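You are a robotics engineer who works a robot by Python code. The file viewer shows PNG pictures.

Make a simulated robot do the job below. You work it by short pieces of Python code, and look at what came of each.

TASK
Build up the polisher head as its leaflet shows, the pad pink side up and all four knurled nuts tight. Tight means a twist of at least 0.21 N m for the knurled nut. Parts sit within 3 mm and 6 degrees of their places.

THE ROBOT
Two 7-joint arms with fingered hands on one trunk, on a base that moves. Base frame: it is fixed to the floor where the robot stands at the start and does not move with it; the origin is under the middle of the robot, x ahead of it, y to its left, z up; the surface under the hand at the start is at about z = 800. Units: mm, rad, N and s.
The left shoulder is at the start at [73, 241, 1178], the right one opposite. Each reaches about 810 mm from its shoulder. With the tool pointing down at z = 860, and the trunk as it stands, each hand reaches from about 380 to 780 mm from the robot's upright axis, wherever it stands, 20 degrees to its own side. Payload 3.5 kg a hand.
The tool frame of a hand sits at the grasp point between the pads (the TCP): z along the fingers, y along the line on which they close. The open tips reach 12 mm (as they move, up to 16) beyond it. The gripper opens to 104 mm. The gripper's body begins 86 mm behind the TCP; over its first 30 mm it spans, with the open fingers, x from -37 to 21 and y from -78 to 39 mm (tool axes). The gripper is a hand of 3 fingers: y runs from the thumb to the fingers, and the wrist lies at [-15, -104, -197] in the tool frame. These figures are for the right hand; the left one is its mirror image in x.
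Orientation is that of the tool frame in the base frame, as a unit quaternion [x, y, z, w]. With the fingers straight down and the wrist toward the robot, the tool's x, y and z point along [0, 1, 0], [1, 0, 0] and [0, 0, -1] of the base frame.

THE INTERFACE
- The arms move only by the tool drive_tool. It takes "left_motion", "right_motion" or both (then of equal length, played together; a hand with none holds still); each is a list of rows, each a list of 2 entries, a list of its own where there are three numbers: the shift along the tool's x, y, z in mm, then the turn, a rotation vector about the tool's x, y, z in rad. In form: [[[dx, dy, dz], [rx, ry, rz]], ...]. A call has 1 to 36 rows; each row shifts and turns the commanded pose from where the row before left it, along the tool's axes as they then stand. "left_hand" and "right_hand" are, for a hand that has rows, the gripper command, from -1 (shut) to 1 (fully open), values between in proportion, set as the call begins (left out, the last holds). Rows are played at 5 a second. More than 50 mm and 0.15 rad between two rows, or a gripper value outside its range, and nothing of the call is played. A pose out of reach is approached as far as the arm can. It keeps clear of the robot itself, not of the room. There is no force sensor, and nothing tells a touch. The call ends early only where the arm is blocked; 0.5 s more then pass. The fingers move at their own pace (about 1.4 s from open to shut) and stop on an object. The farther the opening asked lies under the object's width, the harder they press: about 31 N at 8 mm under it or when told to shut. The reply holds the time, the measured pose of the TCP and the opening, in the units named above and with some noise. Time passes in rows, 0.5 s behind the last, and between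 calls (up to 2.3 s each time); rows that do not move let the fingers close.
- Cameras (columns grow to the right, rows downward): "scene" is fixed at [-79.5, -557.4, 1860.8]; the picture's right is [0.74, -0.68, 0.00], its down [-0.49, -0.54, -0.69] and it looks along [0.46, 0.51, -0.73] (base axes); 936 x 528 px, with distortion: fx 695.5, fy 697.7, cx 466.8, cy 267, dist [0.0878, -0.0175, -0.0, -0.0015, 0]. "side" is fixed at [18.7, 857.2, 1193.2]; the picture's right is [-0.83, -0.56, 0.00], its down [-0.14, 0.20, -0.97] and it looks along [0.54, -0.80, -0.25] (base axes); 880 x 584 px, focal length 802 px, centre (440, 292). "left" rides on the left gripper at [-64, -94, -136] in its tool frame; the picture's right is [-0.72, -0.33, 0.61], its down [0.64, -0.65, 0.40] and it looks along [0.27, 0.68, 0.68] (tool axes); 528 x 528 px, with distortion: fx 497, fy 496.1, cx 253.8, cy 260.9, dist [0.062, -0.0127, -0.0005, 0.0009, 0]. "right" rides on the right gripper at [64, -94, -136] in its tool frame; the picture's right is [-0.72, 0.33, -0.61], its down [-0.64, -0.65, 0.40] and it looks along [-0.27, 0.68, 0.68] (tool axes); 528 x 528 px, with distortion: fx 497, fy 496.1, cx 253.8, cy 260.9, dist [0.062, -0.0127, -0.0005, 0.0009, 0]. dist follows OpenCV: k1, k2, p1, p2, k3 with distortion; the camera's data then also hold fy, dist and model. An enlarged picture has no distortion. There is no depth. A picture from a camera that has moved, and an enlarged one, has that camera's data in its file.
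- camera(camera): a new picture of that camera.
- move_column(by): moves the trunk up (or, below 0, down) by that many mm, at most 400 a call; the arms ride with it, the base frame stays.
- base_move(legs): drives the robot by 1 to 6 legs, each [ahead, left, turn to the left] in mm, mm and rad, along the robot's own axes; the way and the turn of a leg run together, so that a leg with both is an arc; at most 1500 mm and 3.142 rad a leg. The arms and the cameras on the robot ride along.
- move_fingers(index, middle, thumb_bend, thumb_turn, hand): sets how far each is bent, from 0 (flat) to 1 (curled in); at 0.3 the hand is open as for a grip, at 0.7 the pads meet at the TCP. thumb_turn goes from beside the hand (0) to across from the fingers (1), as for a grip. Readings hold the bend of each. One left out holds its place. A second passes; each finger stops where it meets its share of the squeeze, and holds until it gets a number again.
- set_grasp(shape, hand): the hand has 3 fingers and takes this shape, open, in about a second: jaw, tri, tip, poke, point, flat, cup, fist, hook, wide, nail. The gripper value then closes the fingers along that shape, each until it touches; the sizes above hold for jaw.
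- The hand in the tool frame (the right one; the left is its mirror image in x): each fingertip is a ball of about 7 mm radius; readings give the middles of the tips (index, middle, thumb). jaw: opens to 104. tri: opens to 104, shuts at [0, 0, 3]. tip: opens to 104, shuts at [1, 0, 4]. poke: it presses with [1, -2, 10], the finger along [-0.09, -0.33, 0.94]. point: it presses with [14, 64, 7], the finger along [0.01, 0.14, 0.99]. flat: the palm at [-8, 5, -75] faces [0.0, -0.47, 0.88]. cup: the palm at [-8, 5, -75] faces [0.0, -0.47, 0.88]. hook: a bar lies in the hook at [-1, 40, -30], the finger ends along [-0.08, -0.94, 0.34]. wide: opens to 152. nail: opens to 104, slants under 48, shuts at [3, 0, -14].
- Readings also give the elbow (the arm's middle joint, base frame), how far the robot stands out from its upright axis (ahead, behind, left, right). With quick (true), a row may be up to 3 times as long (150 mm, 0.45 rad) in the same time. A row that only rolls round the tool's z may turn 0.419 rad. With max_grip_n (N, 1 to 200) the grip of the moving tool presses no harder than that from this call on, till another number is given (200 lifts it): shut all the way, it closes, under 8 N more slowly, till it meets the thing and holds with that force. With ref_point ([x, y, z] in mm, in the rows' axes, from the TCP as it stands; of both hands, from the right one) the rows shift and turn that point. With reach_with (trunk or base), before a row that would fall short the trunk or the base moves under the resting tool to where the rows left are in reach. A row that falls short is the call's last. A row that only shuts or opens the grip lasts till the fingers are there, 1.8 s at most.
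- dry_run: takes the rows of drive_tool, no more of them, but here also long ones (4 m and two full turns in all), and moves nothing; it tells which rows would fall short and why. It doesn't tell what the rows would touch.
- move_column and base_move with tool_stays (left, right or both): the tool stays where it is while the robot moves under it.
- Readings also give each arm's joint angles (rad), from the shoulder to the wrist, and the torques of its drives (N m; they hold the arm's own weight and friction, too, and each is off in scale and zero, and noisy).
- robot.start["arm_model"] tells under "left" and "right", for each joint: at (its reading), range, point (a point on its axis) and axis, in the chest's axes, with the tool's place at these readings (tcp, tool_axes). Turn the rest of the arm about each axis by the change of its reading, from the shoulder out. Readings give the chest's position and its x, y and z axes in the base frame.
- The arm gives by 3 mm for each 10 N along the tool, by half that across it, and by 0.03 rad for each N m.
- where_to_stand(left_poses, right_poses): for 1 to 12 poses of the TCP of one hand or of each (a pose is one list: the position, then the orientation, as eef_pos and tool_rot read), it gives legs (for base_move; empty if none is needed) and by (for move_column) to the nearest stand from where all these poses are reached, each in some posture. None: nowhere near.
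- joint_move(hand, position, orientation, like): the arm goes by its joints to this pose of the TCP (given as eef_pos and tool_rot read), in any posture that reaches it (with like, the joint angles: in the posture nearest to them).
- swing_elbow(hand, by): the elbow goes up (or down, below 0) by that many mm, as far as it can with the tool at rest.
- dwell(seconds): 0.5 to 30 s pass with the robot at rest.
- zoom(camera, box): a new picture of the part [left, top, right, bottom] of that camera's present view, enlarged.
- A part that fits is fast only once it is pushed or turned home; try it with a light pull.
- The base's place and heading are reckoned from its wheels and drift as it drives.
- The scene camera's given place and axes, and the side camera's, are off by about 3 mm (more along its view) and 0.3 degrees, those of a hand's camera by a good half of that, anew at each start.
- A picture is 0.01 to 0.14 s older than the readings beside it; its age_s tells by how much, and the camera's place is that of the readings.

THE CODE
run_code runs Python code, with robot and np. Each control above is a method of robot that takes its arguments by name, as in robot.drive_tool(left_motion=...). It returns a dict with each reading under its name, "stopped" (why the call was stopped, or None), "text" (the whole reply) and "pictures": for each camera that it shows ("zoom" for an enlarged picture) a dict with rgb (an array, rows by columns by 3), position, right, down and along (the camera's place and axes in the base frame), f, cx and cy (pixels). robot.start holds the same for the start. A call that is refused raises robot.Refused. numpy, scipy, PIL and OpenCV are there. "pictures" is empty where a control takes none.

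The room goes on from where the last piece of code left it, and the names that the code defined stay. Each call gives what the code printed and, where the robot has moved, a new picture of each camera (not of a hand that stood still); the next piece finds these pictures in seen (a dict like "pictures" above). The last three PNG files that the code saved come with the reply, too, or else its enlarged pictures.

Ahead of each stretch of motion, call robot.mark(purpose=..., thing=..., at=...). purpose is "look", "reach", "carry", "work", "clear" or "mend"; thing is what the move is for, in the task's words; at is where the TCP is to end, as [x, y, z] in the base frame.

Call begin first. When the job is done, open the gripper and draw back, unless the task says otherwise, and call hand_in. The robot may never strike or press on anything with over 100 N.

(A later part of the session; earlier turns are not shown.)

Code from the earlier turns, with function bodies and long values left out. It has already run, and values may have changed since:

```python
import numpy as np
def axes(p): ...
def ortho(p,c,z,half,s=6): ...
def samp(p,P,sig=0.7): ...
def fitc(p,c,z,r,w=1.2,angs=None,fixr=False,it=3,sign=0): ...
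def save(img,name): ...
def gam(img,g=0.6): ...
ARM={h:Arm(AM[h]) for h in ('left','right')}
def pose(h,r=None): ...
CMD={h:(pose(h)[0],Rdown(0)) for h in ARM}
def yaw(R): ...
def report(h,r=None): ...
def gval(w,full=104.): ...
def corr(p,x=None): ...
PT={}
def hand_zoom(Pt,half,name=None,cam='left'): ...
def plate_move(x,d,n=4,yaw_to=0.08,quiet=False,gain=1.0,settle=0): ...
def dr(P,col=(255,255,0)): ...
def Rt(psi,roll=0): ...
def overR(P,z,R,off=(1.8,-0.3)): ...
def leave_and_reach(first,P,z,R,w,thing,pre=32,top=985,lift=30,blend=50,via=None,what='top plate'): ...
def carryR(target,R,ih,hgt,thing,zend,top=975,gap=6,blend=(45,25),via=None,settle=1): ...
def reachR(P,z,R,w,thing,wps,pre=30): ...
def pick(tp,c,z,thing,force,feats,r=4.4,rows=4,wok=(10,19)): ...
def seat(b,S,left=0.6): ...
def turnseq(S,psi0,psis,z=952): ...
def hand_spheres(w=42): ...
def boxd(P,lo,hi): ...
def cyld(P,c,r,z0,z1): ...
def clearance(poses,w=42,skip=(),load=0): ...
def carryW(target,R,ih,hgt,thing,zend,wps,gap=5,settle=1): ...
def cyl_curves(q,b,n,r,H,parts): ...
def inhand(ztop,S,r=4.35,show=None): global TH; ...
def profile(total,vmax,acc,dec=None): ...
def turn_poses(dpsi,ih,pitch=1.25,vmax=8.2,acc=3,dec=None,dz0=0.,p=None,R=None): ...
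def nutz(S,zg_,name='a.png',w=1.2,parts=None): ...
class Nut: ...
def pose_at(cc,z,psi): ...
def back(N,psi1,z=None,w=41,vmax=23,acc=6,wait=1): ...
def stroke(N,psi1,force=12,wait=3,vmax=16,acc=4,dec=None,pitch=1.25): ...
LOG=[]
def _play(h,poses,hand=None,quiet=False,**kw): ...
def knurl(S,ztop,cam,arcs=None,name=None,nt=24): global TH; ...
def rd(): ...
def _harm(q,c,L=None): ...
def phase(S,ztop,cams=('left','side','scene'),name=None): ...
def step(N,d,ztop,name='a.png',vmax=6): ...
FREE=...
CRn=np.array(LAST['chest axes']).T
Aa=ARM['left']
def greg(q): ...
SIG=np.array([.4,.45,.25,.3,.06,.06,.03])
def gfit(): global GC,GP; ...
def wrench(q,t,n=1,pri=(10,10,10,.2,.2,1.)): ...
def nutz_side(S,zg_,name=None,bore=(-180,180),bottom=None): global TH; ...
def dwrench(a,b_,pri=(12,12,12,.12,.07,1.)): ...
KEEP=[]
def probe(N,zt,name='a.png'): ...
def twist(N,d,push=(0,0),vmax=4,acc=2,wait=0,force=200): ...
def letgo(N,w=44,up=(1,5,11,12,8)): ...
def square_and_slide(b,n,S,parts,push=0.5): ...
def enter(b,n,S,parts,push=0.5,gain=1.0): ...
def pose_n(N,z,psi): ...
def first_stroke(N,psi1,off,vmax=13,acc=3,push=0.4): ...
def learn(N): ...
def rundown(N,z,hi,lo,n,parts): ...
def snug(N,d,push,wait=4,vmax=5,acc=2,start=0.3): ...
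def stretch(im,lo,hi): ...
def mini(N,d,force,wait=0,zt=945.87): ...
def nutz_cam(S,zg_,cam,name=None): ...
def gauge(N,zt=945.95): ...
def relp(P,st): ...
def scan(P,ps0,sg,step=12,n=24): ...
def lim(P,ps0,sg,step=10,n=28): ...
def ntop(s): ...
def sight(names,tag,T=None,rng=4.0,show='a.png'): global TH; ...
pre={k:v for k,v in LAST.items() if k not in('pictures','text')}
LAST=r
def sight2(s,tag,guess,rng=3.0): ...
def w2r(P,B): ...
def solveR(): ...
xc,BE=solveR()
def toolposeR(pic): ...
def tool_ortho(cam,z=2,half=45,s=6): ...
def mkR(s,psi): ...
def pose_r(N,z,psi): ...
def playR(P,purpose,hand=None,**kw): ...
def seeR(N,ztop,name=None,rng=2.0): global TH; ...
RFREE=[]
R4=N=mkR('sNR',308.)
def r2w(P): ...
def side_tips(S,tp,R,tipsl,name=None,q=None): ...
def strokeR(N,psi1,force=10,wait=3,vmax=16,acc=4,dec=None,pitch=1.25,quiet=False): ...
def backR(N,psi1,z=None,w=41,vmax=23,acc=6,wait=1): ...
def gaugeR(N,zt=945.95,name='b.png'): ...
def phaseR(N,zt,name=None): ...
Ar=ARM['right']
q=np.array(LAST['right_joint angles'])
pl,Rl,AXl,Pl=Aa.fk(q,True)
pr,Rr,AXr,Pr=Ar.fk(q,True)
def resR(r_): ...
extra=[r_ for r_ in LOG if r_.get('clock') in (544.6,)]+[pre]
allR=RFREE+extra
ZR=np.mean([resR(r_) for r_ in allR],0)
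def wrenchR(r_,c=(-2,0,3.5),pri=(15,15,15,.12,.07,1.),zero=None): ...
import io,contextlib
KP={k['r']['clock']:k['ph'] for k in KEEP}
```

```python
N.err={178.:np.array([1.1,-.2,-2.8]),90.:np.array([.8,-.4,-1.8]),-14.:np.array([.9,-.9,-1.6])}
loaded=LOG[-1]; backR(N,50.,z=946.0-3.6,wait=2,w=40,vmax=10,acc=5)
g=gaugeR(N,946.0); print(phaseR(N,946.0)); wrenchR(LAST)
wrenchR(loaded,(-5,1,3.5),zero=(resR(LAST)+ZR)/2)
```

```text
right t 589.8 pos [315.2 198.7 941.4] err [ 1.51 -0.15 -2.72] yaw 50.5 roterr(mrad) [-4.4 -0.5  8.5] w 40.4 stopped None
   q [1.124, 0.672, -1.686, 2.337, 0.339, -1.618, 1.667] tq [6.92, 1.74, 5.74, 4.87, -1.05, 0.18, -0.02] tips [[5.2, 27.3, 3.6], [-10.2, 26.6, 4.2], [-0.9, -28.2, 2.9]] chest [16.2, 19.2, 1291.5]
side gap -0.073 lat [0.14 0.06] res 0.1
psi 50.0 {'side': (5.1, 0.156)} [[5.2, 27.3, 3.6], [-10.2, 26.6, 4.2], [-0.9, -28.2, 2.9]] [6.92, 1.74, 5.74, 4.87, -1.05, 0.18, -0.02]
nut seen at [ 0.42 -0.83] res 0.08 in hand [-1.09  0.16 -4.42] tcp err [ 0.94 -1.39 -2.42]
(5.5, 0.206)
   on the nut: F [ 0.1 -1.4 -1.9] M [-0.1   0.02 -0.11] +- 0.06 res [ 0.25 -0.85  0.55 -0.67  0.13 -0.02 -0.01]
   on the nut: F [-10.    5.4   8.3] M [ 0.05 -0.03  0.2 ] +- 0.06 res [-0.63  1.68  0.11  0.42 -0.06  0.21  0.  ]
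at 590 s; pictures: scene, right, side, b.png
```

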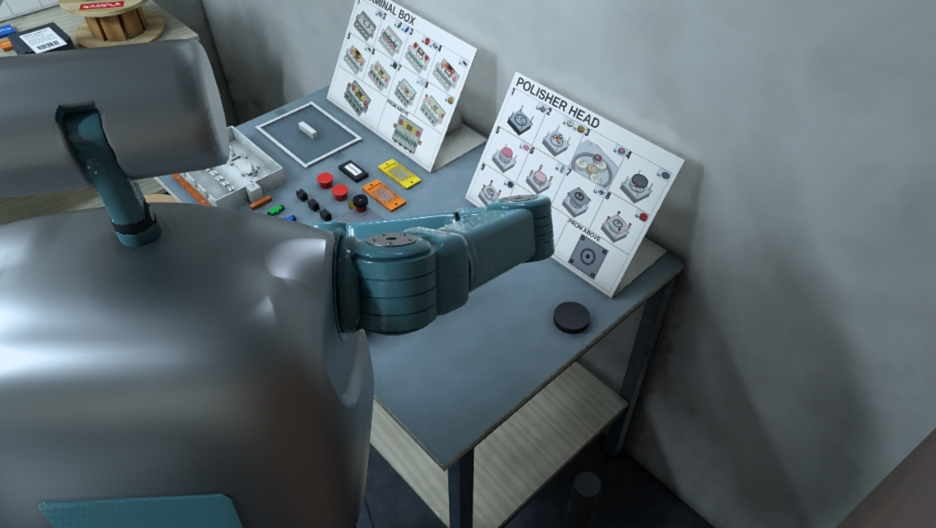

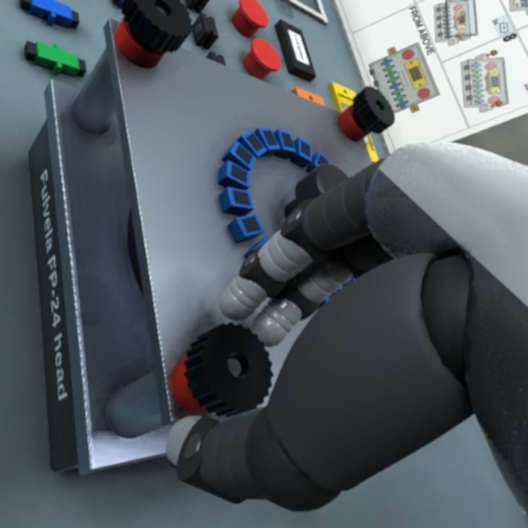

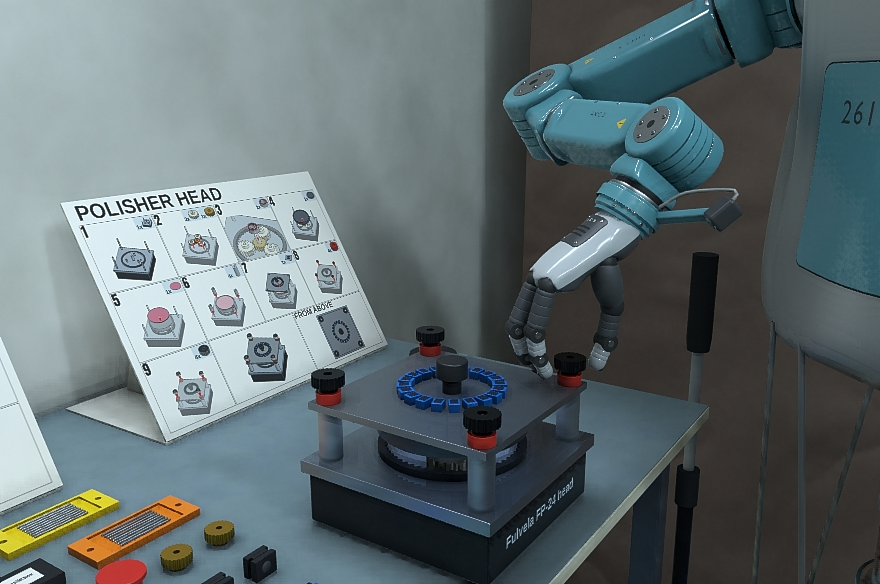

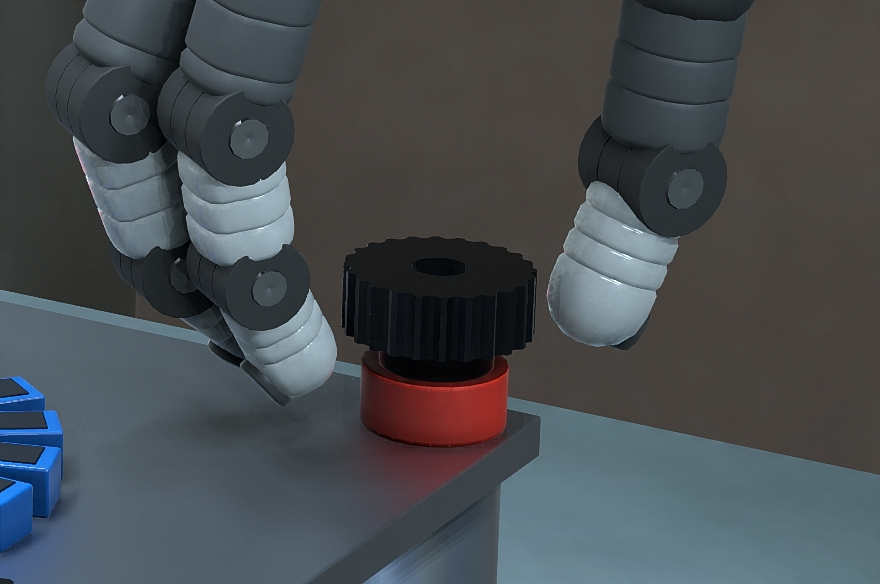

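```python
free0=LOG[-1]; N.err={50.:np.array([1.0,-.6,-2.4]),-14.:np.array([.9,-.9,-1.8])}
def twistR(N,d,force=13,wait=0,off=None,prof=(0.3,0.75,1)):
    o0=N.off.copy(); o1=o0 if off is None else np.array(off,float); P=[pose_r(N,N.z,N.psi)]*wait
    for t in prof: N.off=o0+(o1-o0)*t; P.append(pose_r(N,N.z,N.psi-d*t))
    playR(P,'work',hand=-1,max_grip_n=force,quiet=True); N.psi-=d; N.turned+=d
    g=gaugeR(N); print('over-travel %.0f'%(-g/1.25*360),phaseR(N,945.95),'w',LAST['right_gripper_width']); wrenchR(LAST,zero=(resR(free0)+ZR)/2)
twistR(N,14,wait=4)
```

```text
side gap -0.126 lat [0.13 0.06] res 0.1
psi 36.0 {'side': (5.4, 0.062)} [[7.6, 8.2, 5.4], [-12.1, 10.1, 5.3], [-3.1, -16.3, 2.6]] [4.59, 2.5, 1.96, 3.09, 0.63, -1.06, -0.16]
nut seen at [ 0.93 -1.02] res 0.07 in hand [-3.21 -0.52 -0.89] tcp err [0.9  0.56 0.51]
over-travel 36 (3.3, 0.062) w 7.7
   on the nut: F [-5.7 -3.3  5.9] M [-0.03 -0.02  0.16] +- 0.06 res [-0.9   0.92  0.82  0.17 -0.    0.04 -0.  ]
at 592 s; pictures: scene, right, side, b.png
```

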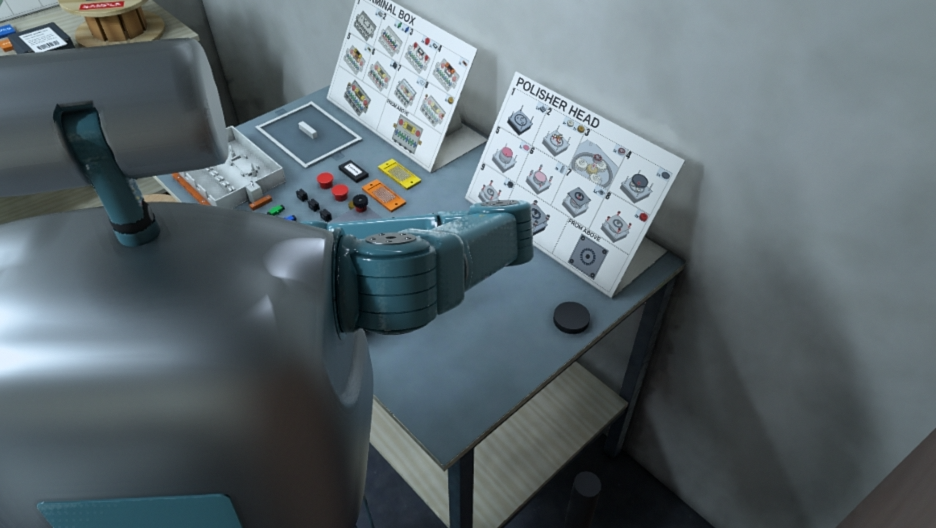

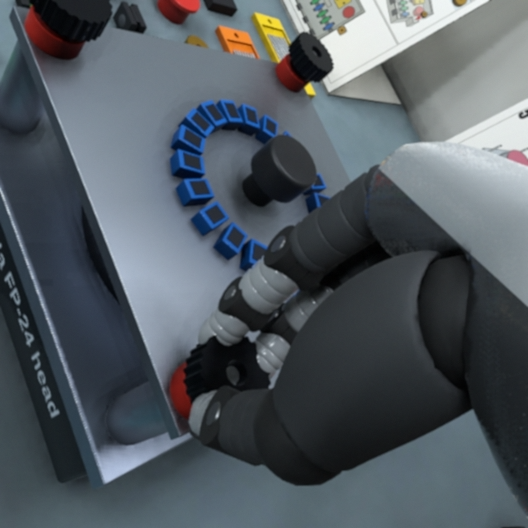

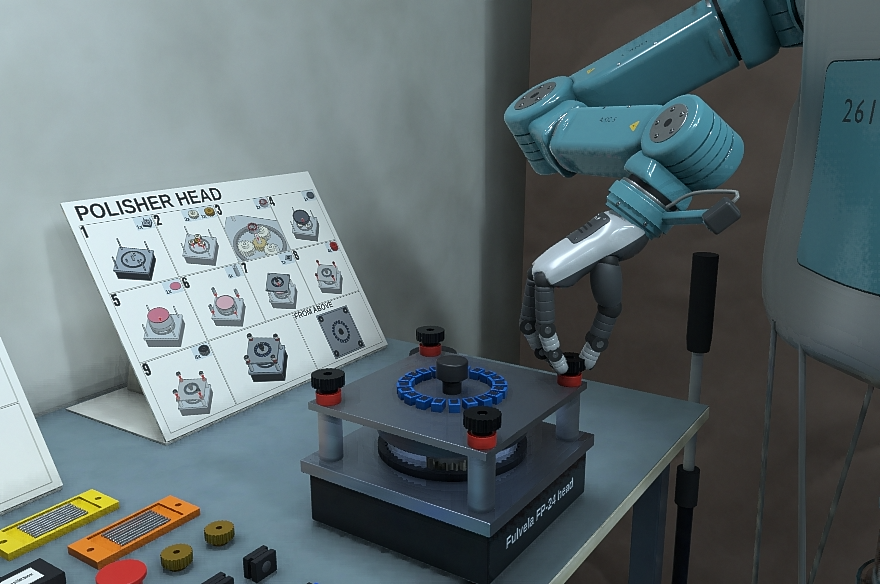

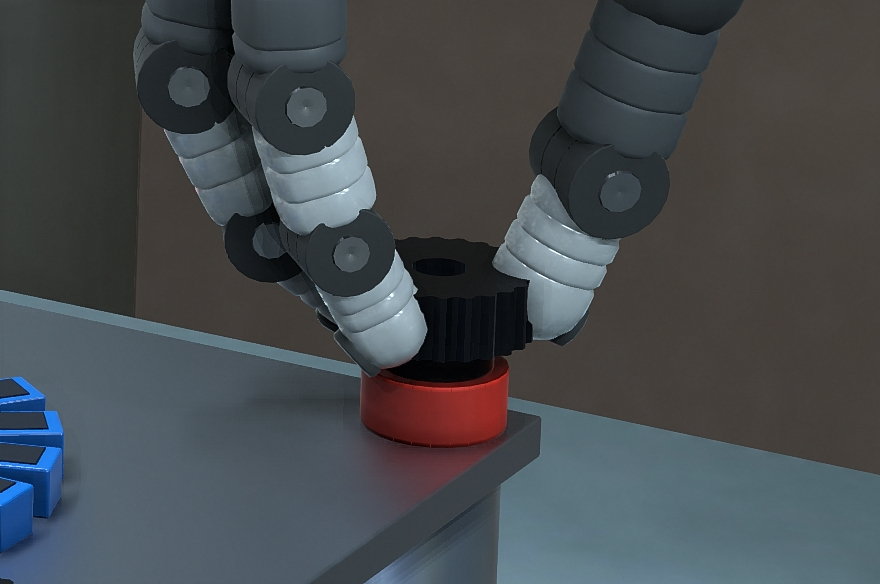

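```python
for r_ in LOG:
    if 330<r_['clock']<530 and r_['left_gripper_width']<25:
        print(r_['clock'],'L',r_['left_gripper_width'],r_['left_bend'],r_['left_fingertips'])
for r_ in LOG:
    if r_['clock']>540: print(r_['clock'],'R',r_['right_gripper_width'],r_['right_bend'],r_['right_fingertips'])
```

```text
331.0 L 20.4 [0.63, 0.63, 0.63, 1.0] [[-5.2, 16.6, 3.9], [10.3, 16.9, 2.7], [-1.5, -18.2, 2.6]]
342.7 L 22.1 [0.63, 0.64, 0.61, 1.0] [[-6.8, 15.9, 4.1], [10.6, 15.7, 3.1], [-2.1, -18.5, 2.7]]
351.4 L 17.5 [0.65, 0.63, 0.63, 1.0] [[-8.4, 15.2, 2.4], [11.8, 17.2, 3.9], [-0.8, -16.4, 3.0]]
352.9 L 17.1 [0.65, 0.63, 0.63, 1.0] [[-7.4, 15.1, 2.6], [11.8, 17.2, 3.9], [-0.8, -16.4, 3.0]]
354.0 L 17.0 [0.65, 0.63, 0.63, 1.0] [[-7.4, 15.1, 2.6], [11.9, 17.1, 3.7], [-0.8, -16.5, 2.5]]
355.2 L 17.1 [0.65, 0.63, 0.63, 1.0] [[-7.6, 14.1, 3.4], [10.3, 17.5, 3.2], [-0.8, -16.5, 2.5]]
356.9 L 17.1 [0.65, 0.63, 0.63, 1.0] [[-7.6, 14.1, 3.4], [10.5, 17.2, 4.8], [-0.8, -16.5, 2.5]]
358.5 L 17.1 [0.65, 0.64, 0.63, 1.0] [[-6.7, 15.4, 3.2], [10.2, 15.8, 2.6], [-4.2, -17.4, 2.6]]
359.7 L 17.3 [0.65, 0.64, 0.62, 1.0] [[-6.7, 15.4, 3.2], [10.2, 15.8, 2.6], [-4.2, -17.4, 2.6]]
361.2 L 17.3 [0.64, 0.64, 0.62, 1.0] [[-6.4, 14.4, 2.8], [10.2, 15.8, 2.6], [-4.2, -17.4, 2.6]]
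363.1 L 17.0 [0.67, 0.63, 0.63, 1.0] [[-7.8, 12.4, 2.9], [13.5, 17.2, 3.9], [-4.9, -15.8, 2.5]]
371.3 L 18.1 [0.64, 0.65, 0.62, 0.99] [[-4.3, 16.3, 3.3], [11.7, 14.4, 2.8], [-5.1, -17.6, 2.3]]
372.6 L 17.3 [0.68, 0.64, 0.62, 0.99] [[-9.0, 12.7, 2.0], [12.4, 16.2, 4.0], [-5.2, -15.0, 2.7]]
373.8 L 16.6 [0.72, 0.62, 0.62, 1.0] [[-5.8, 4.8, 0.0], [9.8, 18.4, 4.3], [-1.1, -14.7, 0.7]]
381.0 L 19.4 [0.64, 0.63, 0.62, 1.0] [[-6.2, 14.5, 4.4], [10.9, 15.7, 4.2], [0.0, -18.8, 3.2]]
384.5 L 18.2 [0.65, 0.63, 0.62, 1.0] [[-6.1, 14.4, 4.0], [10.9, 15.7, 4.2], [0.0, -18.8, 3.2]]
385.4 L 19.0 [0.65, 0.64, 0.62, 1.0] [[-6.1, 14.4, 4.0], [12.3, 14.6, 3.1], [0.8, -19.8, 3.6]]
387.2 L 19.0 [0.65, 0.64, 0.62, 1.0] [[-6.1, 14.4, 4.0], [11.3, 16.1, 3.2], [0.0, -18.8, 2.2]]
391.0 L 17.5 [0.64, 0.64, 0.62, 1.0] [[-6.1, 14.4, 4.0], [11.1, 14.5, 3.0], [-0.6, -18.9, 2.9]]
402.3 L 20.7 [0.63, 0.63, 0.62, 1.0] [[-5.8, 16.1, 2.4], [11.4, 17.2, 3.5], [-2.5, -18.1, 3.2]]
414.1 L 19.9 [0.62, 0.64, 0.62, 1.0] [[-6.6, 17.6, 3.7], [10.7, 16.3, 3.8], [-1.4, -17.6, 2.5]]
424.9 L 21.2 [0.63, 0.62, 0.62, 1.0] [[-5.8, 17.6, 4.7], [11.1, 18.4, 4.0], [-1.3, -16.6, 3.0]]
435.8 L 18.2 [0.64, 0.64, 0.62, 1.0] [[-5.5, 15.3, 2.9], [10.7, 15.4, 3.9], [-3.6, -15.5, 1.7]]
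437.5 L 7.1 [0.7, 0.7, 0.73, 0.99] [[-6.0, 7.9, 2.1], [9.3, 8.4, 3.6], [-8.5, 6.8, -5.7]]
442.0 L 18.3 [0.63, 0.65, 0.62, 0.99] [[-5.6, 15.8, 3.5], [11.4, 16.4, 3.0], [-4.6, -17.5, 1.8]]
443.1 L 13.6 [0.69, 0.67, 0.65, 0.99] [[-1.7, 11.2, 1.9], [12.8, 11.6, 3.4], [-5.8, -9.4, 0.3]]
449.6 L 16.2 [0.63, 0.65, 0.61, 0.98] [[-0.4, 15.4, 2.8], [11.6, 13.0, 2.5], [-6.6, -17.0, 2.0]]
453.6 L 20.7 [0.64, 0.63, 0.61, 1.0] [[-5.7, 16.5, 4.1], [11.1, 16.9, 4.1], [-0.4, -18.1, 1.9]]
454.5 L 20.1 [0.64, 0.63, 0.61, 1.0] [[-5.7, 16.5, 4.1], [10.3, 16.2, 3.8], [-2.9, -18.5, 1.8]]
455.6 L 19.9 [0.64, 0.63, 0.61, 1.0] [[-5.7, 16.5, 4.1], [10.3, 16.2, 3.8], [-2.6, -16.6, 1.3]]
456.7 L 15.5 [0.7, 0.65, 0.63, 1.0] [[-6.6, 9.3, 3.3], [10.4, 14.0, 4.3], [1.8, -14.3, 1.8]]
457.3 L 13.1 [0.71, 0.64, 0.64, 1.0] [[-6.9, 8.9, 2.1], [10.4, 14.0, 4.3], [-2.9, -11.7, 1.7]]
466.4 L 22.4 [0.61, 0.62, 0.61, 1.0] [[-5.6, 18.3, 4.0], [11.0, 17.1, 4.1], [0.0, -18.8, 3.0]]
470.0 L 21.5 [0.62, 0.62, 0.62, 1.0] [[-5.6, 18.3, 4.0], [11.0, 17.1, 4.1], [0.0, -18.8, 3.0]]
471.6 L 21.4 [0.62, 0.62, 0.62, 1.0] [[-5.6, 18.3, 4.0], [11.0, 17.1, 4.1], [0.0, -18.8, 3.0]]
475.9 L 20.8 [0.61, 0.62, 0.62, 1.0] [[-5.6, 18.3, 4.0], [11.0, 17.1, 4.1], [0.4, -18.2, 2.4]]
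487.1 L 17.1 [0.62, 0.63, 0.62, 1.0] [[-6.6, 17.0, 5.4], [11.5, 14.9, 5.3], [1.5, -18.9, 2.9]]
498.7 L 19.8 [0.62, 0.63, 0.61, 1.0] [[-7.0, 17.2, 4.1], [10.5, 15.3, 4.0], [0.0, -19.1, 2.8]]
509.6 L 16.0 [0.67, 0.66, 0.63, 1.0] [[-6.1, 11.6, 4.8], [11.5, 13.5, 2.9], [-3.8, -13.2, 2.1]]
516.3 L 1.5 [0.71, 0.7, 0.75, 0.97] [[-4.2, 3.4, 3.6], [11.8, 6.3, 3.6], [-11.9, 6.1, -3.9]]
523.6 L 21.5 [0.62, 0.63, 0.61, 1.0] [[-6.2, 16.7, 4.2], [10.7, 16.9, 4.0], [0.0, -19.2, 3.1]]
526.5 L 20.9 [0.63, 0.63, 0.61, 1.0] [[-6.2, 16.7, 4.2], [10.7, 15.5, 4.4], [0.2, -18.7, 3.2]]
528.3 L 19.5 [0.65, 0.66, 0.62, 1.0] [[-6.0, 14.6, 3.3], [10.7, 13.8, 2.1], [0.0, -16.0, 2.7]]
544.6 R 40.2 [0.54, 0.54, 0.55, 1.0] [[6.6, 27.6, 4.3], [-11.2, 27.4, 4.5], [0.2, -27.9, 3.1]]
545.8 R 40.2 [0.54, 0.54, 0.55, 1.0] [[6.6, 27.6, 4.3], [-11.2, 27.4, 4.5], [0.2, -27.9, 3.1]]
551.8 R 20.1 [0.63, 0.64, 0.61, 1.0] [[5.8, 16.2, 4.0], [-10.6, 15.1, 4.0], [-0.1, -19.7, 1.9]]
558.1 R 41.2 [0.55, 0.55, 0.53, 1.0] [[5.6, 27.2, 4.1], [-11.9, 27.6, 3.5], [0.4, -28.5, 2.2]]
565.3 R 21.3 [0.63, 0.65, 0.61, 1.0] [[6.9, 16.3, 3.7], [-11.3, 14.0, 3.3], [-1.3, -18.9, 0.9]]
571.5 R 42.1 [0.55, 0.54, 0.52, 1.0] [[5.9, 26.3, 3.9], [-10.8, 26.8, 3.7], [0.3, -28.7, 1.9]]
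578.2 R 17.3 [0.62, 0.65, 0.62, 1.0] [[5.0, 15.8, 5.5], [-11.4, 14.2, 4.2], [-1.1, -21.0, 3.2]]
583.3 R 40.1 [0.54, 0.54, 0.55, 1.0] [[6.3, 27.5, 3.7], [-11.6, 27.6, 3.6], [0.5, -27.8, 2.3]]
587.4 R 10.5 [0.69, 0.65, 0.64, 1.0] [[6.9, 7.3, 4.0], [-11.7, 14.1, 4.6], [-9.0, -15.4, 2.0]]
589.8 R 40.4 [0.55, 0.55, 0.54, 1.0] [[5.2, 27.3, 3.6], [-10.2, 26.6, 4.2], [-0.9, -28.2, 2.9]]
592.3 R 7.7 [0.68, 0.66, 0.63, 1.0] [[7.6, 8.2, 5.4], [-12.1, 10.1, 5.3], [-3.1, -16.3, 2.6]]
at 592 s; pictures: none, as the robot has not moved
```

```python
backR(N,52.,z=946.0-1.9,wait=2,w=38,vmax=10,acc=5); free0=LOG[-1]
g=gaugeR(N,946.0); print(phaseR(N,946.0)); wrenchR(LAST)
```

```text
right t 594.5 pos [316.9 197.5 945.4] err [ 3.39 -1.33 -1.1 ] yaw 52.3 roterr(mrad) [-5.1 -8.8  5.2] w 39.2 stopped None
   q [1.124, 0.684, -1.684, 2.346, 0.335, -1.599, 1.634] tq [6.78, 0.9, 6.22, 4.95, -0.88, 0.01, 0.01] tips [[7.1, 25.0, 4.4], [-10.4, 25.3, 3.7], [0.4, -27.2, 3.6]] chest [16.4, 19.2, 1292.8]
side gap -0.071 lat [0.14 0.06] res 0.09
psi 52.0 {'side': (4.0, 0.164)} [[7.1, 25.0, 4.4], [-10.4, 25.3, 3.7], [0.4, -27.2, 3.6]] [6.78, 0.9, 6.22, 4.95, -0.88, 0.01, 0.01]
nut seen at [-1.28  0.49] res 0.09 in hand [ 0.17  0.39 -1.79] tcp err [ 0.26 -1.03 -2.16]
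(4.6, 0.193)
   on the nut: F [-0.4 -2.8 -3.8] M [-0.06 -0.   -0.03] +- 0.06 res [ 0.43  0.11  0.17 -0.28  0.08  0.02 -0.  ]
at 595 s; pictures: scene, right, side, b.png
```

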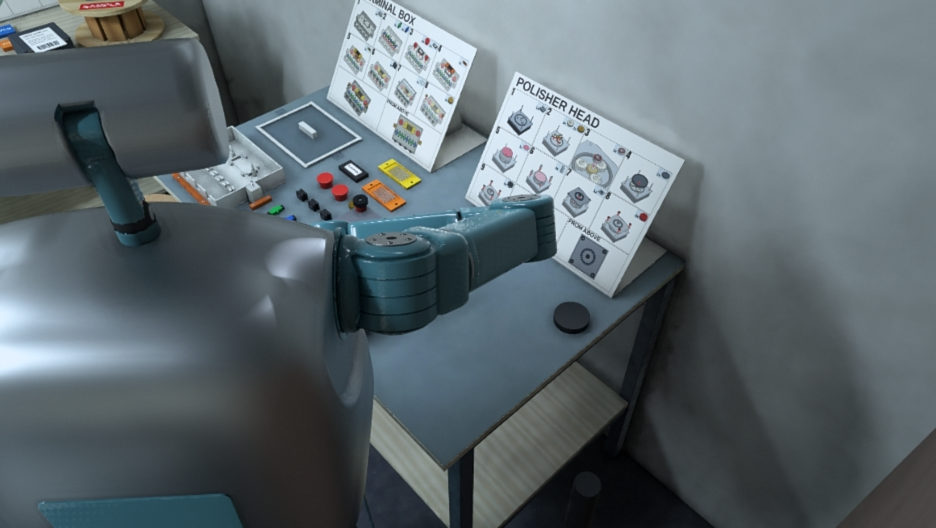

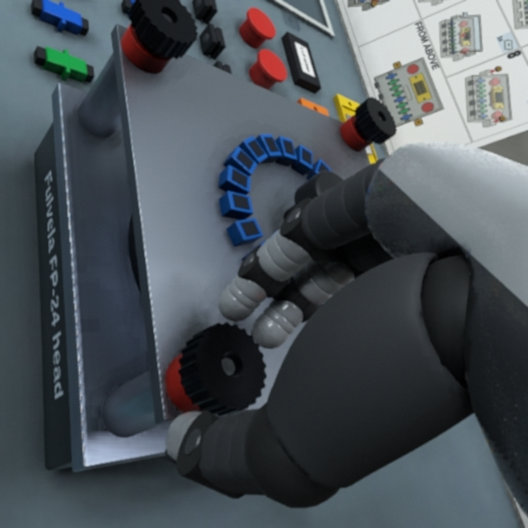

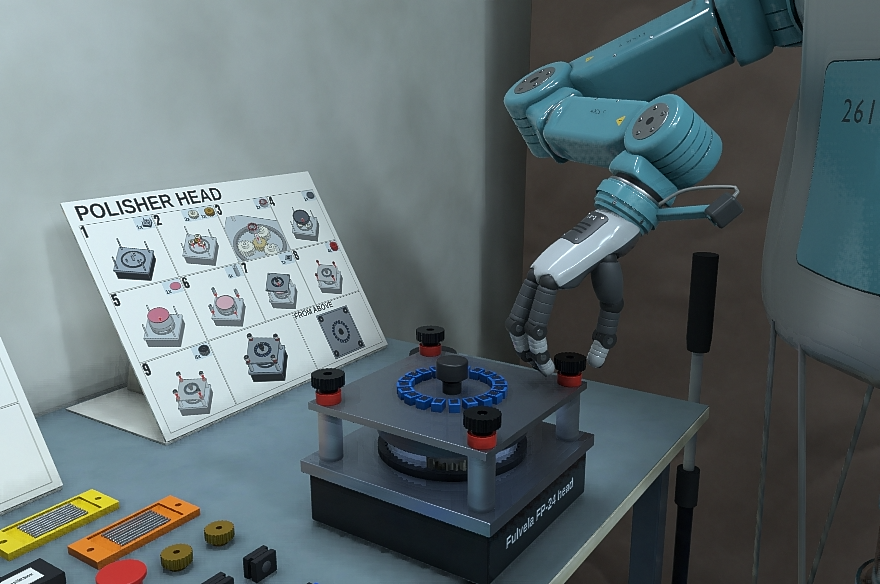

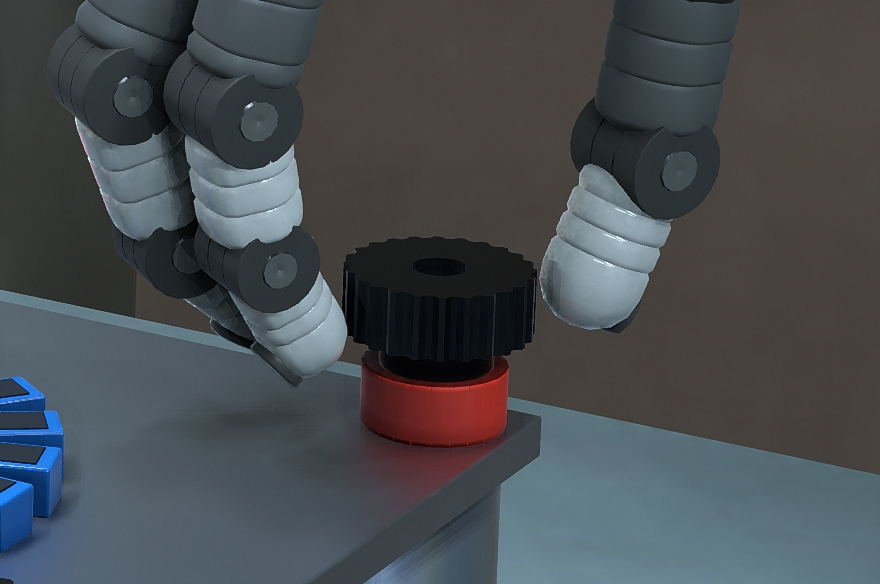

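```python
def twistR(N,d,w=None,force=200,wait=0,off=None,prof=(0.3,0.75,1),dz=0):
    o0=N.off.copy(); o1=o0 if off is None else np.array(off,float); P=[pose_r(N,N.z,N.psi)]*wait
    for t in prof: N.off=o0+(o1-o0)*t; P.append(pose_r(N,N.z+dz*t,N.psi-d*t))
    playR(P,'work',hand=None if w is None else (-1 if w==0 else gval(w)),max_grip_n=force,quiet=True); N.psi-=d; N.turned+=d; N.z+=dz
    g=gaugeR(N); print('over-travel %.0f'%(-g/1.25*360),phaseR(N,945.95),'w',LAST['right_gripper_width'],LAST['right_bend']); wrenchR(LAST,zero=(resR(free0)+ZR)/2)
N.off=np.array([-1.4,-.3]); N.z-=0.3
twistR(N,0,w=15,wait=1,prof=(1,1))
```

```text
side gap -0.074 lat [0.41 0.18] res 0.19
psi 52.0 {'side': (0.3, 0.055)} [[5.7, 6.4, 1.0], [-11.2, 10.9, 1.8], [0.4, 3.2, -4.1]] [2.62, 1.22, -0.03, 2.17, 1.39, -0.24, -0.16]
nut seen at [-0.35 -0.38] res 0.08 in hand [-1.73 -4.46  5.34] tcp err [2.86 2.44 5.34]
over-travel 21 (0.5, 0.101) w 12.8 [0.71, 0.69, 0.75, 1.0]
   on the nut: F [-1.  -3.2 14.8] M [ 0.01 -0.02  0.01] +- 0.06 res [-1.36  1.    1.04  0.24 -0.07  0.03 -0.  ]
at 596 s; pictures: scene, right, side, b.png
```

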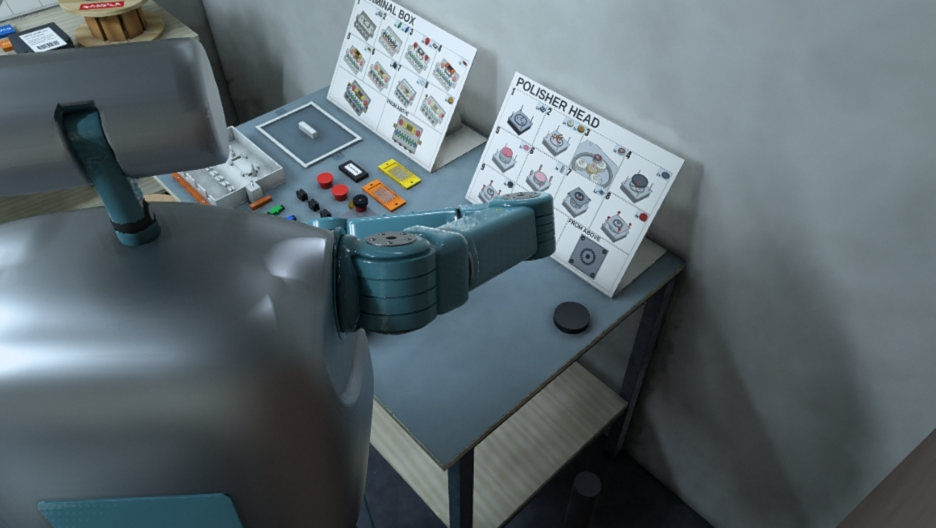

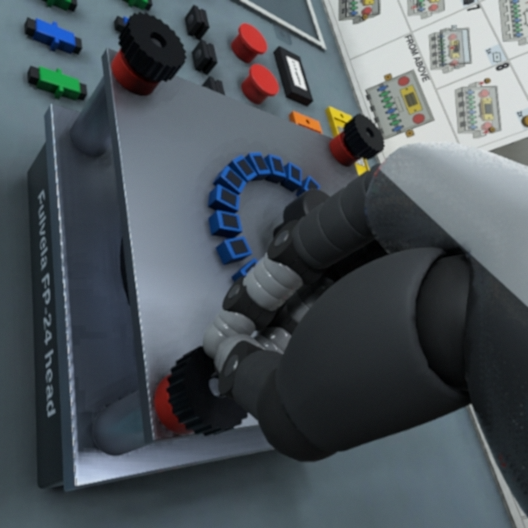

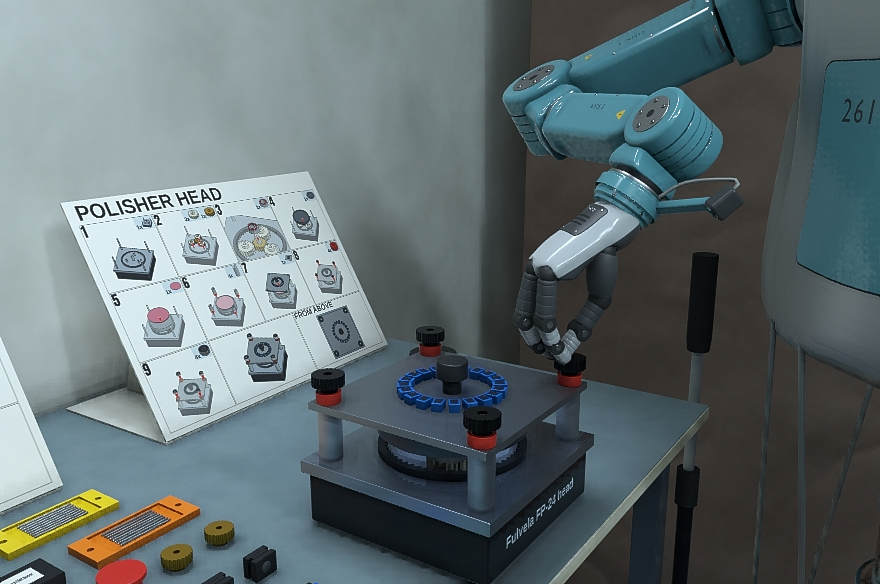

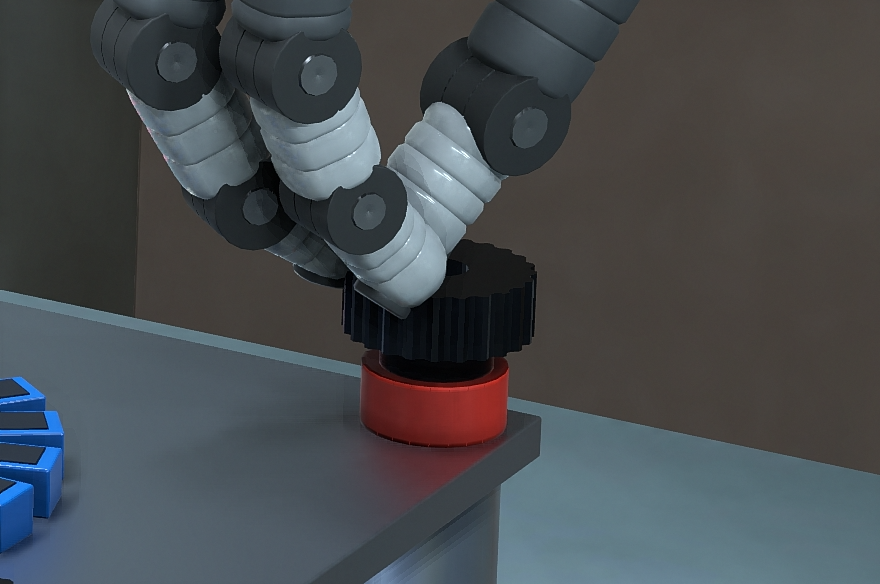

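```python
BOXS=None
def sidez(N): return corr(hand_zoom(np.r_[N.S[:2],940],22,None,'side'))
def shift_edge(qa,qb,N,lat=(9,15.5),zz=(934,949)):
    """vertical shift (mm) of the nut's flank between two side pictures"""
    A=axes(qa); rgt=np.r_[A[0][:2],0]; rgt/=np.linalg.norm(rgt); L,Zz=np.meshgrid(np.arange(*lat,.1),np.arange(*zz,.1)); P=np.r_[N.S[:2],0]+L[...,None]*rgt+Zz[...,None]*[0,0,1.]
    a=np.log(samp(qa,P).mean(-1)+5); ds=np.arange(-.4,.41,.01); e=[np.var(np.log(samp(qb,P+[0,0,d]).mean(-1)+5)-a) for d in ds]; return round(float(ds[np.argmin(e)]),3)
qtop=sidez(N)
p,R=CMD['right']; N.z=946.0-2.8; N.off=np.array([-1.6,0.]); q,_=pose_r(N,N.z,N.psi)
playR([(p+[0,0,7],R),(p+[0,0,11],R),(p+[0,0,11],R),(q+[0,0,9],R),(q+[0,0,3],R),(q,R)],'mend',hand=gval(40),max_grip_n=10); free0=LOG[-1]
g=gaugeR(N,946.0); print(phaseR(N,946.0)); wrenchR(LAST); qfree=sidez(N); print('pressed vs free',shift_edge(qfree,qtop,N))
```

```text
right t 597.9 pos [315.8 198.1 944.2] err [ 2.92 -1.23 -1.4 ] yaw 52.3 roterr(mrad) [-4.5 -6.9  5.2] w 41.5 stopped None
   q [1.138, 0.681, -1.696, 2.346, 0.34, -1.599, 1.646] tq [6.68, 1.36, 5.95, 5.01, -0.99, 0.14, 0.0] tips [[5.6, 26.7, 4.2], [-10.8, 26.9, 3.5], [-0.5, -29.3, 3.0]] chest [16.0, 18.8, 1292.3]
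side gap -0.081 lat [0.16 0.07] res 0.12
psi 52.0 {'side': (1.1, 0.165)} [[5.6, 26.7, 4.2], [-10.8, 26.9, 3.5], [-0.5, -29.3, 3.0]] [6.68, 1.36, 5.95, 5.01, -0.99, 0.14, 0.0]
nut seen at [ 0.08 -0.82] res 0.07 in hand [-0.55 -0.42 -2.98] tcp err [ 2.18 -1.75 -2.47]
(1.5, 0.184)
   on the nut: F [ 0.  -2.1 -2.7] M [-0.1   0.01 -0.07] +- 0.06 res [ 0.51 -0.49  0.38 -0.57  0.13 -0.   -0.  ]
pressed vs free -0.07
at 598 s; pictures: scene, right, side, b.png
```

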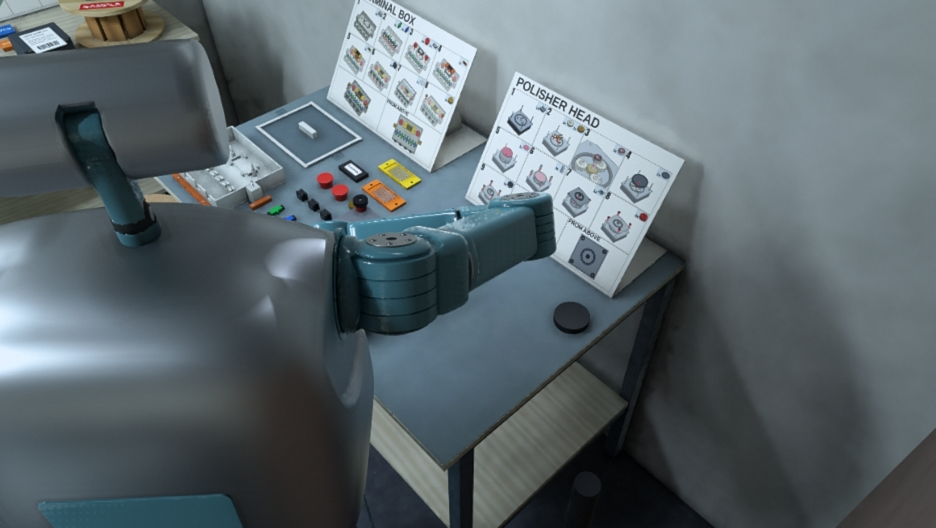

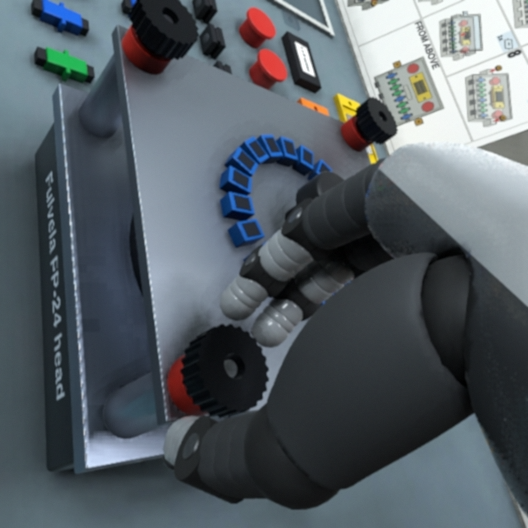

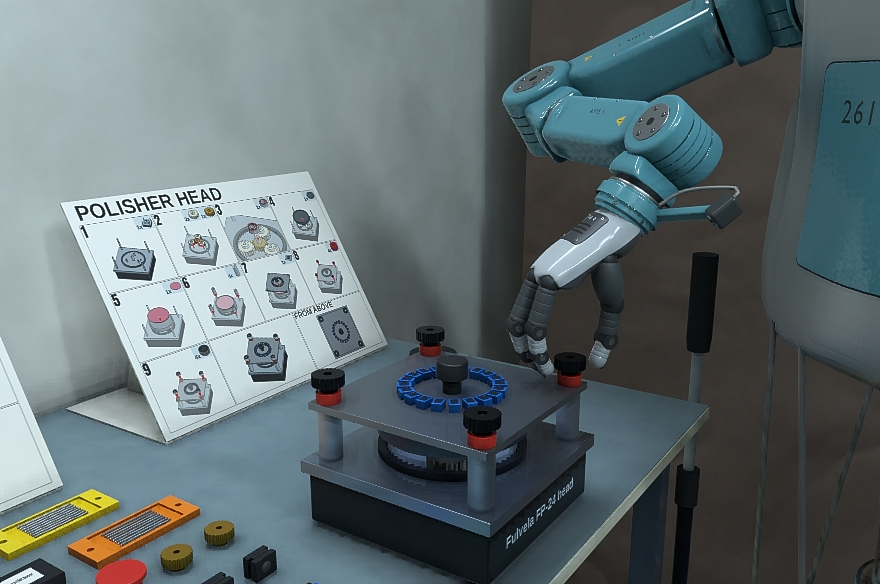

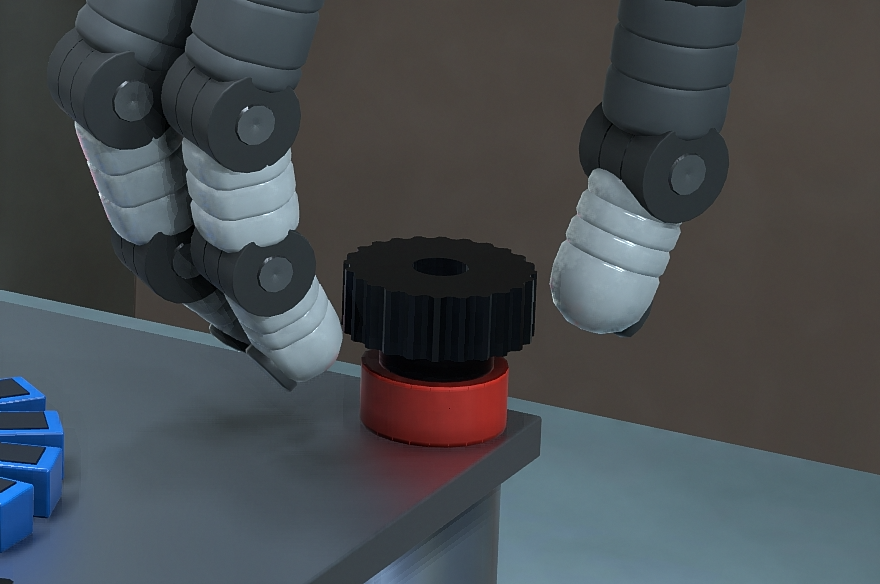

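```python
N.off=np.array([-1.9,0.3])
twistR(N,0,w=0,force=10,wait=1,prof=(1,1))
```

```text
side gap -0.115 lat [0.24 0.11] res 0.12
psi 52.0 {'side': (1.7, 0.061)} [[6.6, 12.7, 2.9], [-12.0, 11.1, 4.1], [2.3, -15.0, 2.6]] [5.67, 1.27, 4.38, 2.98, -0.62, 0.51, 0.07]
nut seen at [1.26 0.55] res 0.05 in hand [-0.72  1.46  0.31] tcp err [ 2.47 -1.69  0.79]
over-travel 33 (0.6, 0.034) w 12.5 [0.66, 0.67, 0.65, 1.0]
   on the nut: F [2.1 2.1 7.6] M [-0.    0.01 -0.  ] +- 0.06 res [-0.46 -0.2   0.31 -0.05  0.   -0.02 -0.  ]
at 600 s; pictures: scene, right, side, b.png
```

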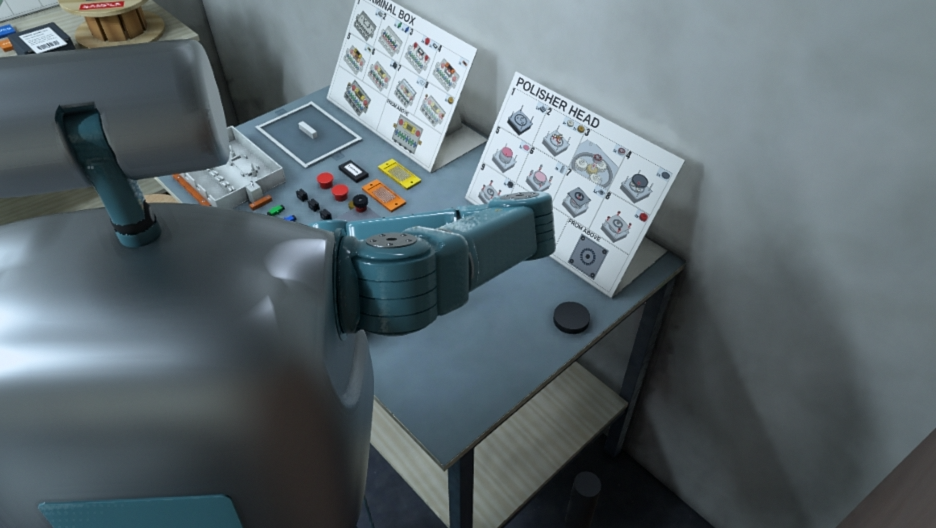

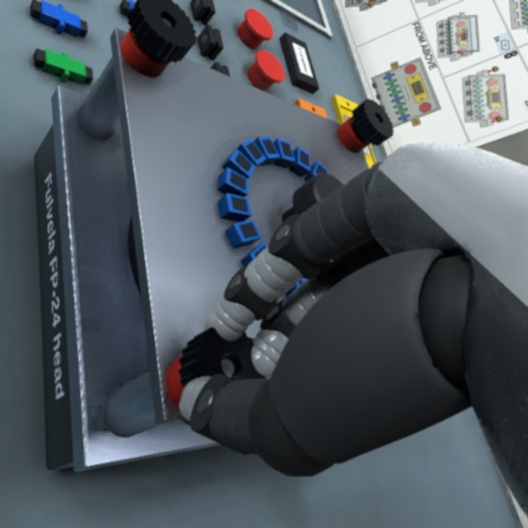

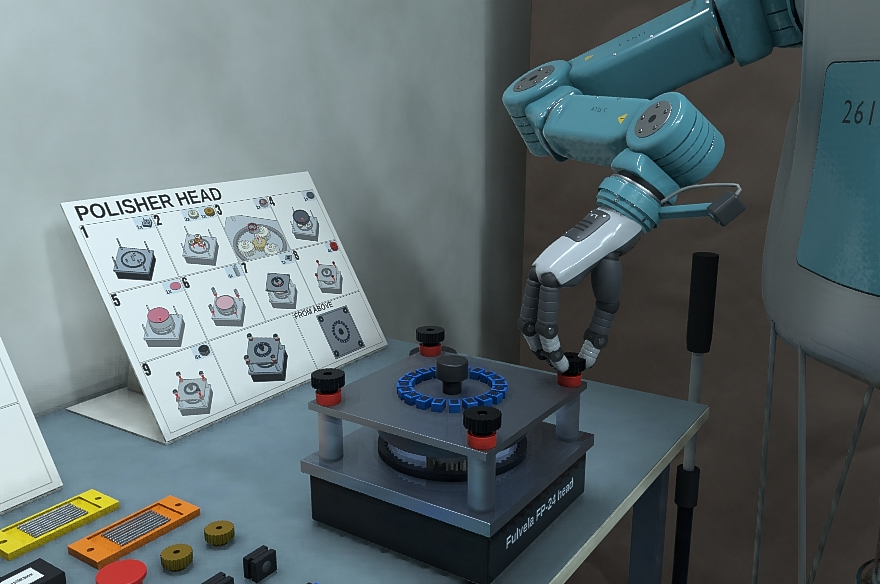

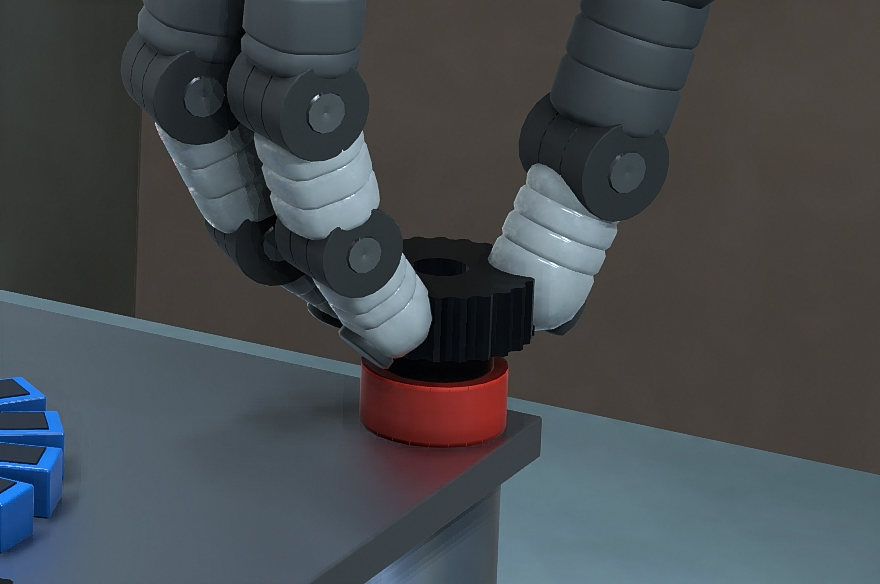

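```python
def dwellR(s=0.5):
    global LAST
    LAST=robot.dwell(seconds=s); LOG.append({**{k:v for k,v in LAST.items() if k not in('pictures','text')},'cmd':CMD['right'],'hand':None}); return LAST
r=dwellR(0.5); report('right'); wrenchR(r,zero=(resR(free0)+ZR)/2); print(r['right_bend'])
_=hand_zoom(np.r_[N.Sr,943],30,'a.png','right'); _=hand_zoom(np.r_[N.S[:2],944],16,'b.png','side')
print(robot.start.keys()); print(robot.start['text'][:3000])
```

```text
right t 600.4 pos [315.  198.1 946.9] err [ 2.54 -1.17  1.3 ] yaw 52.2 roterr(mrad) [-4.5 -6.9  3.3] w 13.4 stopped None
   q [1.14, 0.677, -1.693, 2.349, 0.344, -1.607, 1.648] tq [5.75, 1.34, 4.38, 2.82, -0.47, 0.69, 0.07] tips [[7.6, 13.2, 4.3], [-12.0, 11.1, 4.1], [2.3, -15.0, 2.6]] chest [15.5, 17.1, 1291.5]
   on the nut: F [2.7 2.3 8.3] M [ 0.04  0.01 -0.03] +- 0.06 res [-0.78 -0.5   0.16  0.11 -0.06 -0.05 -0.  ]
[0.65, 0.67, 0.64, 1.0]
dict_keys(['stopped', 'text', 'clock', 'left_eef_pos', 'left_tool_rot', 'left_gripper_width', 'left_shape', 'left_bend', 'left_fingertips', 'left_joint angles', 'left_joint torques', 'left_elbow', 'right_eef_pos', 'right_tool_rot', 'right_gripper_width', 'right_shape', 'right_bend', 'right_fingertips', 'right_joint angles', 'right_joint torques', 'right_elbow', 'trunk travel left (down, up)', 'robot x, y, heading', 'stands out', 'chest position', 'chest axes', 'pictures', 'arm_model'])
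clock: 0.0
left_eef_pos: [419.9, 333.6, 1150.0]
left_tool_rot: [0.707, 0.707, -0.001, 0.0]
left_gripper_width: 103.9
left_shape: jaw
left_bend: [0.3, 0.3, 0.3, 0.97]
left_fingertips: [[-6.2, 58.0, 2.6], [10.6, 58.6, 3.8], [-0.1, -59.3, 2.6]]
left_joint angles: [1.26, 1.108, -0.295, 2.199, 1.344, -1.976, 0.756]
left_joint torques: [8.39, 2.68, 1.91, -0.82, -0.34, 0.54, 0.1]
left_elbow: [214.8, 507.3, 1139.7]
right_eef_pos: [506.7, -52.0, 1071.9]
right_tool_rot: [0.707, 0.707, 0.0, 0.0]
right_gripper_width: 103.4
right_shape: jaw
right_bend: [0.3, 0.3, 0.3, 0.97]
right_fingertips: [[6.4, 58.0, 2.2], [-10.5, 59.2, 3.8], [0.6, -59.2, 2.1]]
right_joint angles: [1.452, 0.271, -0.953, 1.911, 0.756, -2.011, 1.161]
right_joint torques: [10.13, 0.22, 6.76, 2.48, -0.81, 0.36, 0.01]
right_elbow: [364.4, -301.3, 1116.6]
trunk travel left (down, up): [-275.0, 479.0]
robot x, y, heading: [-0.9, 0.7, 0.003]
stands out: [582.0, 240.0, 584.0, 365.0]
chest position: [53.6, 0.1, 1182.3]
chest axes: [[0.989, 0.0, -0.1482], [0.0, 1.0, 0.0], [0.1482, 0.0, 0.989]]
at 601 s; pictures: scene, side, a.png, b.png
```

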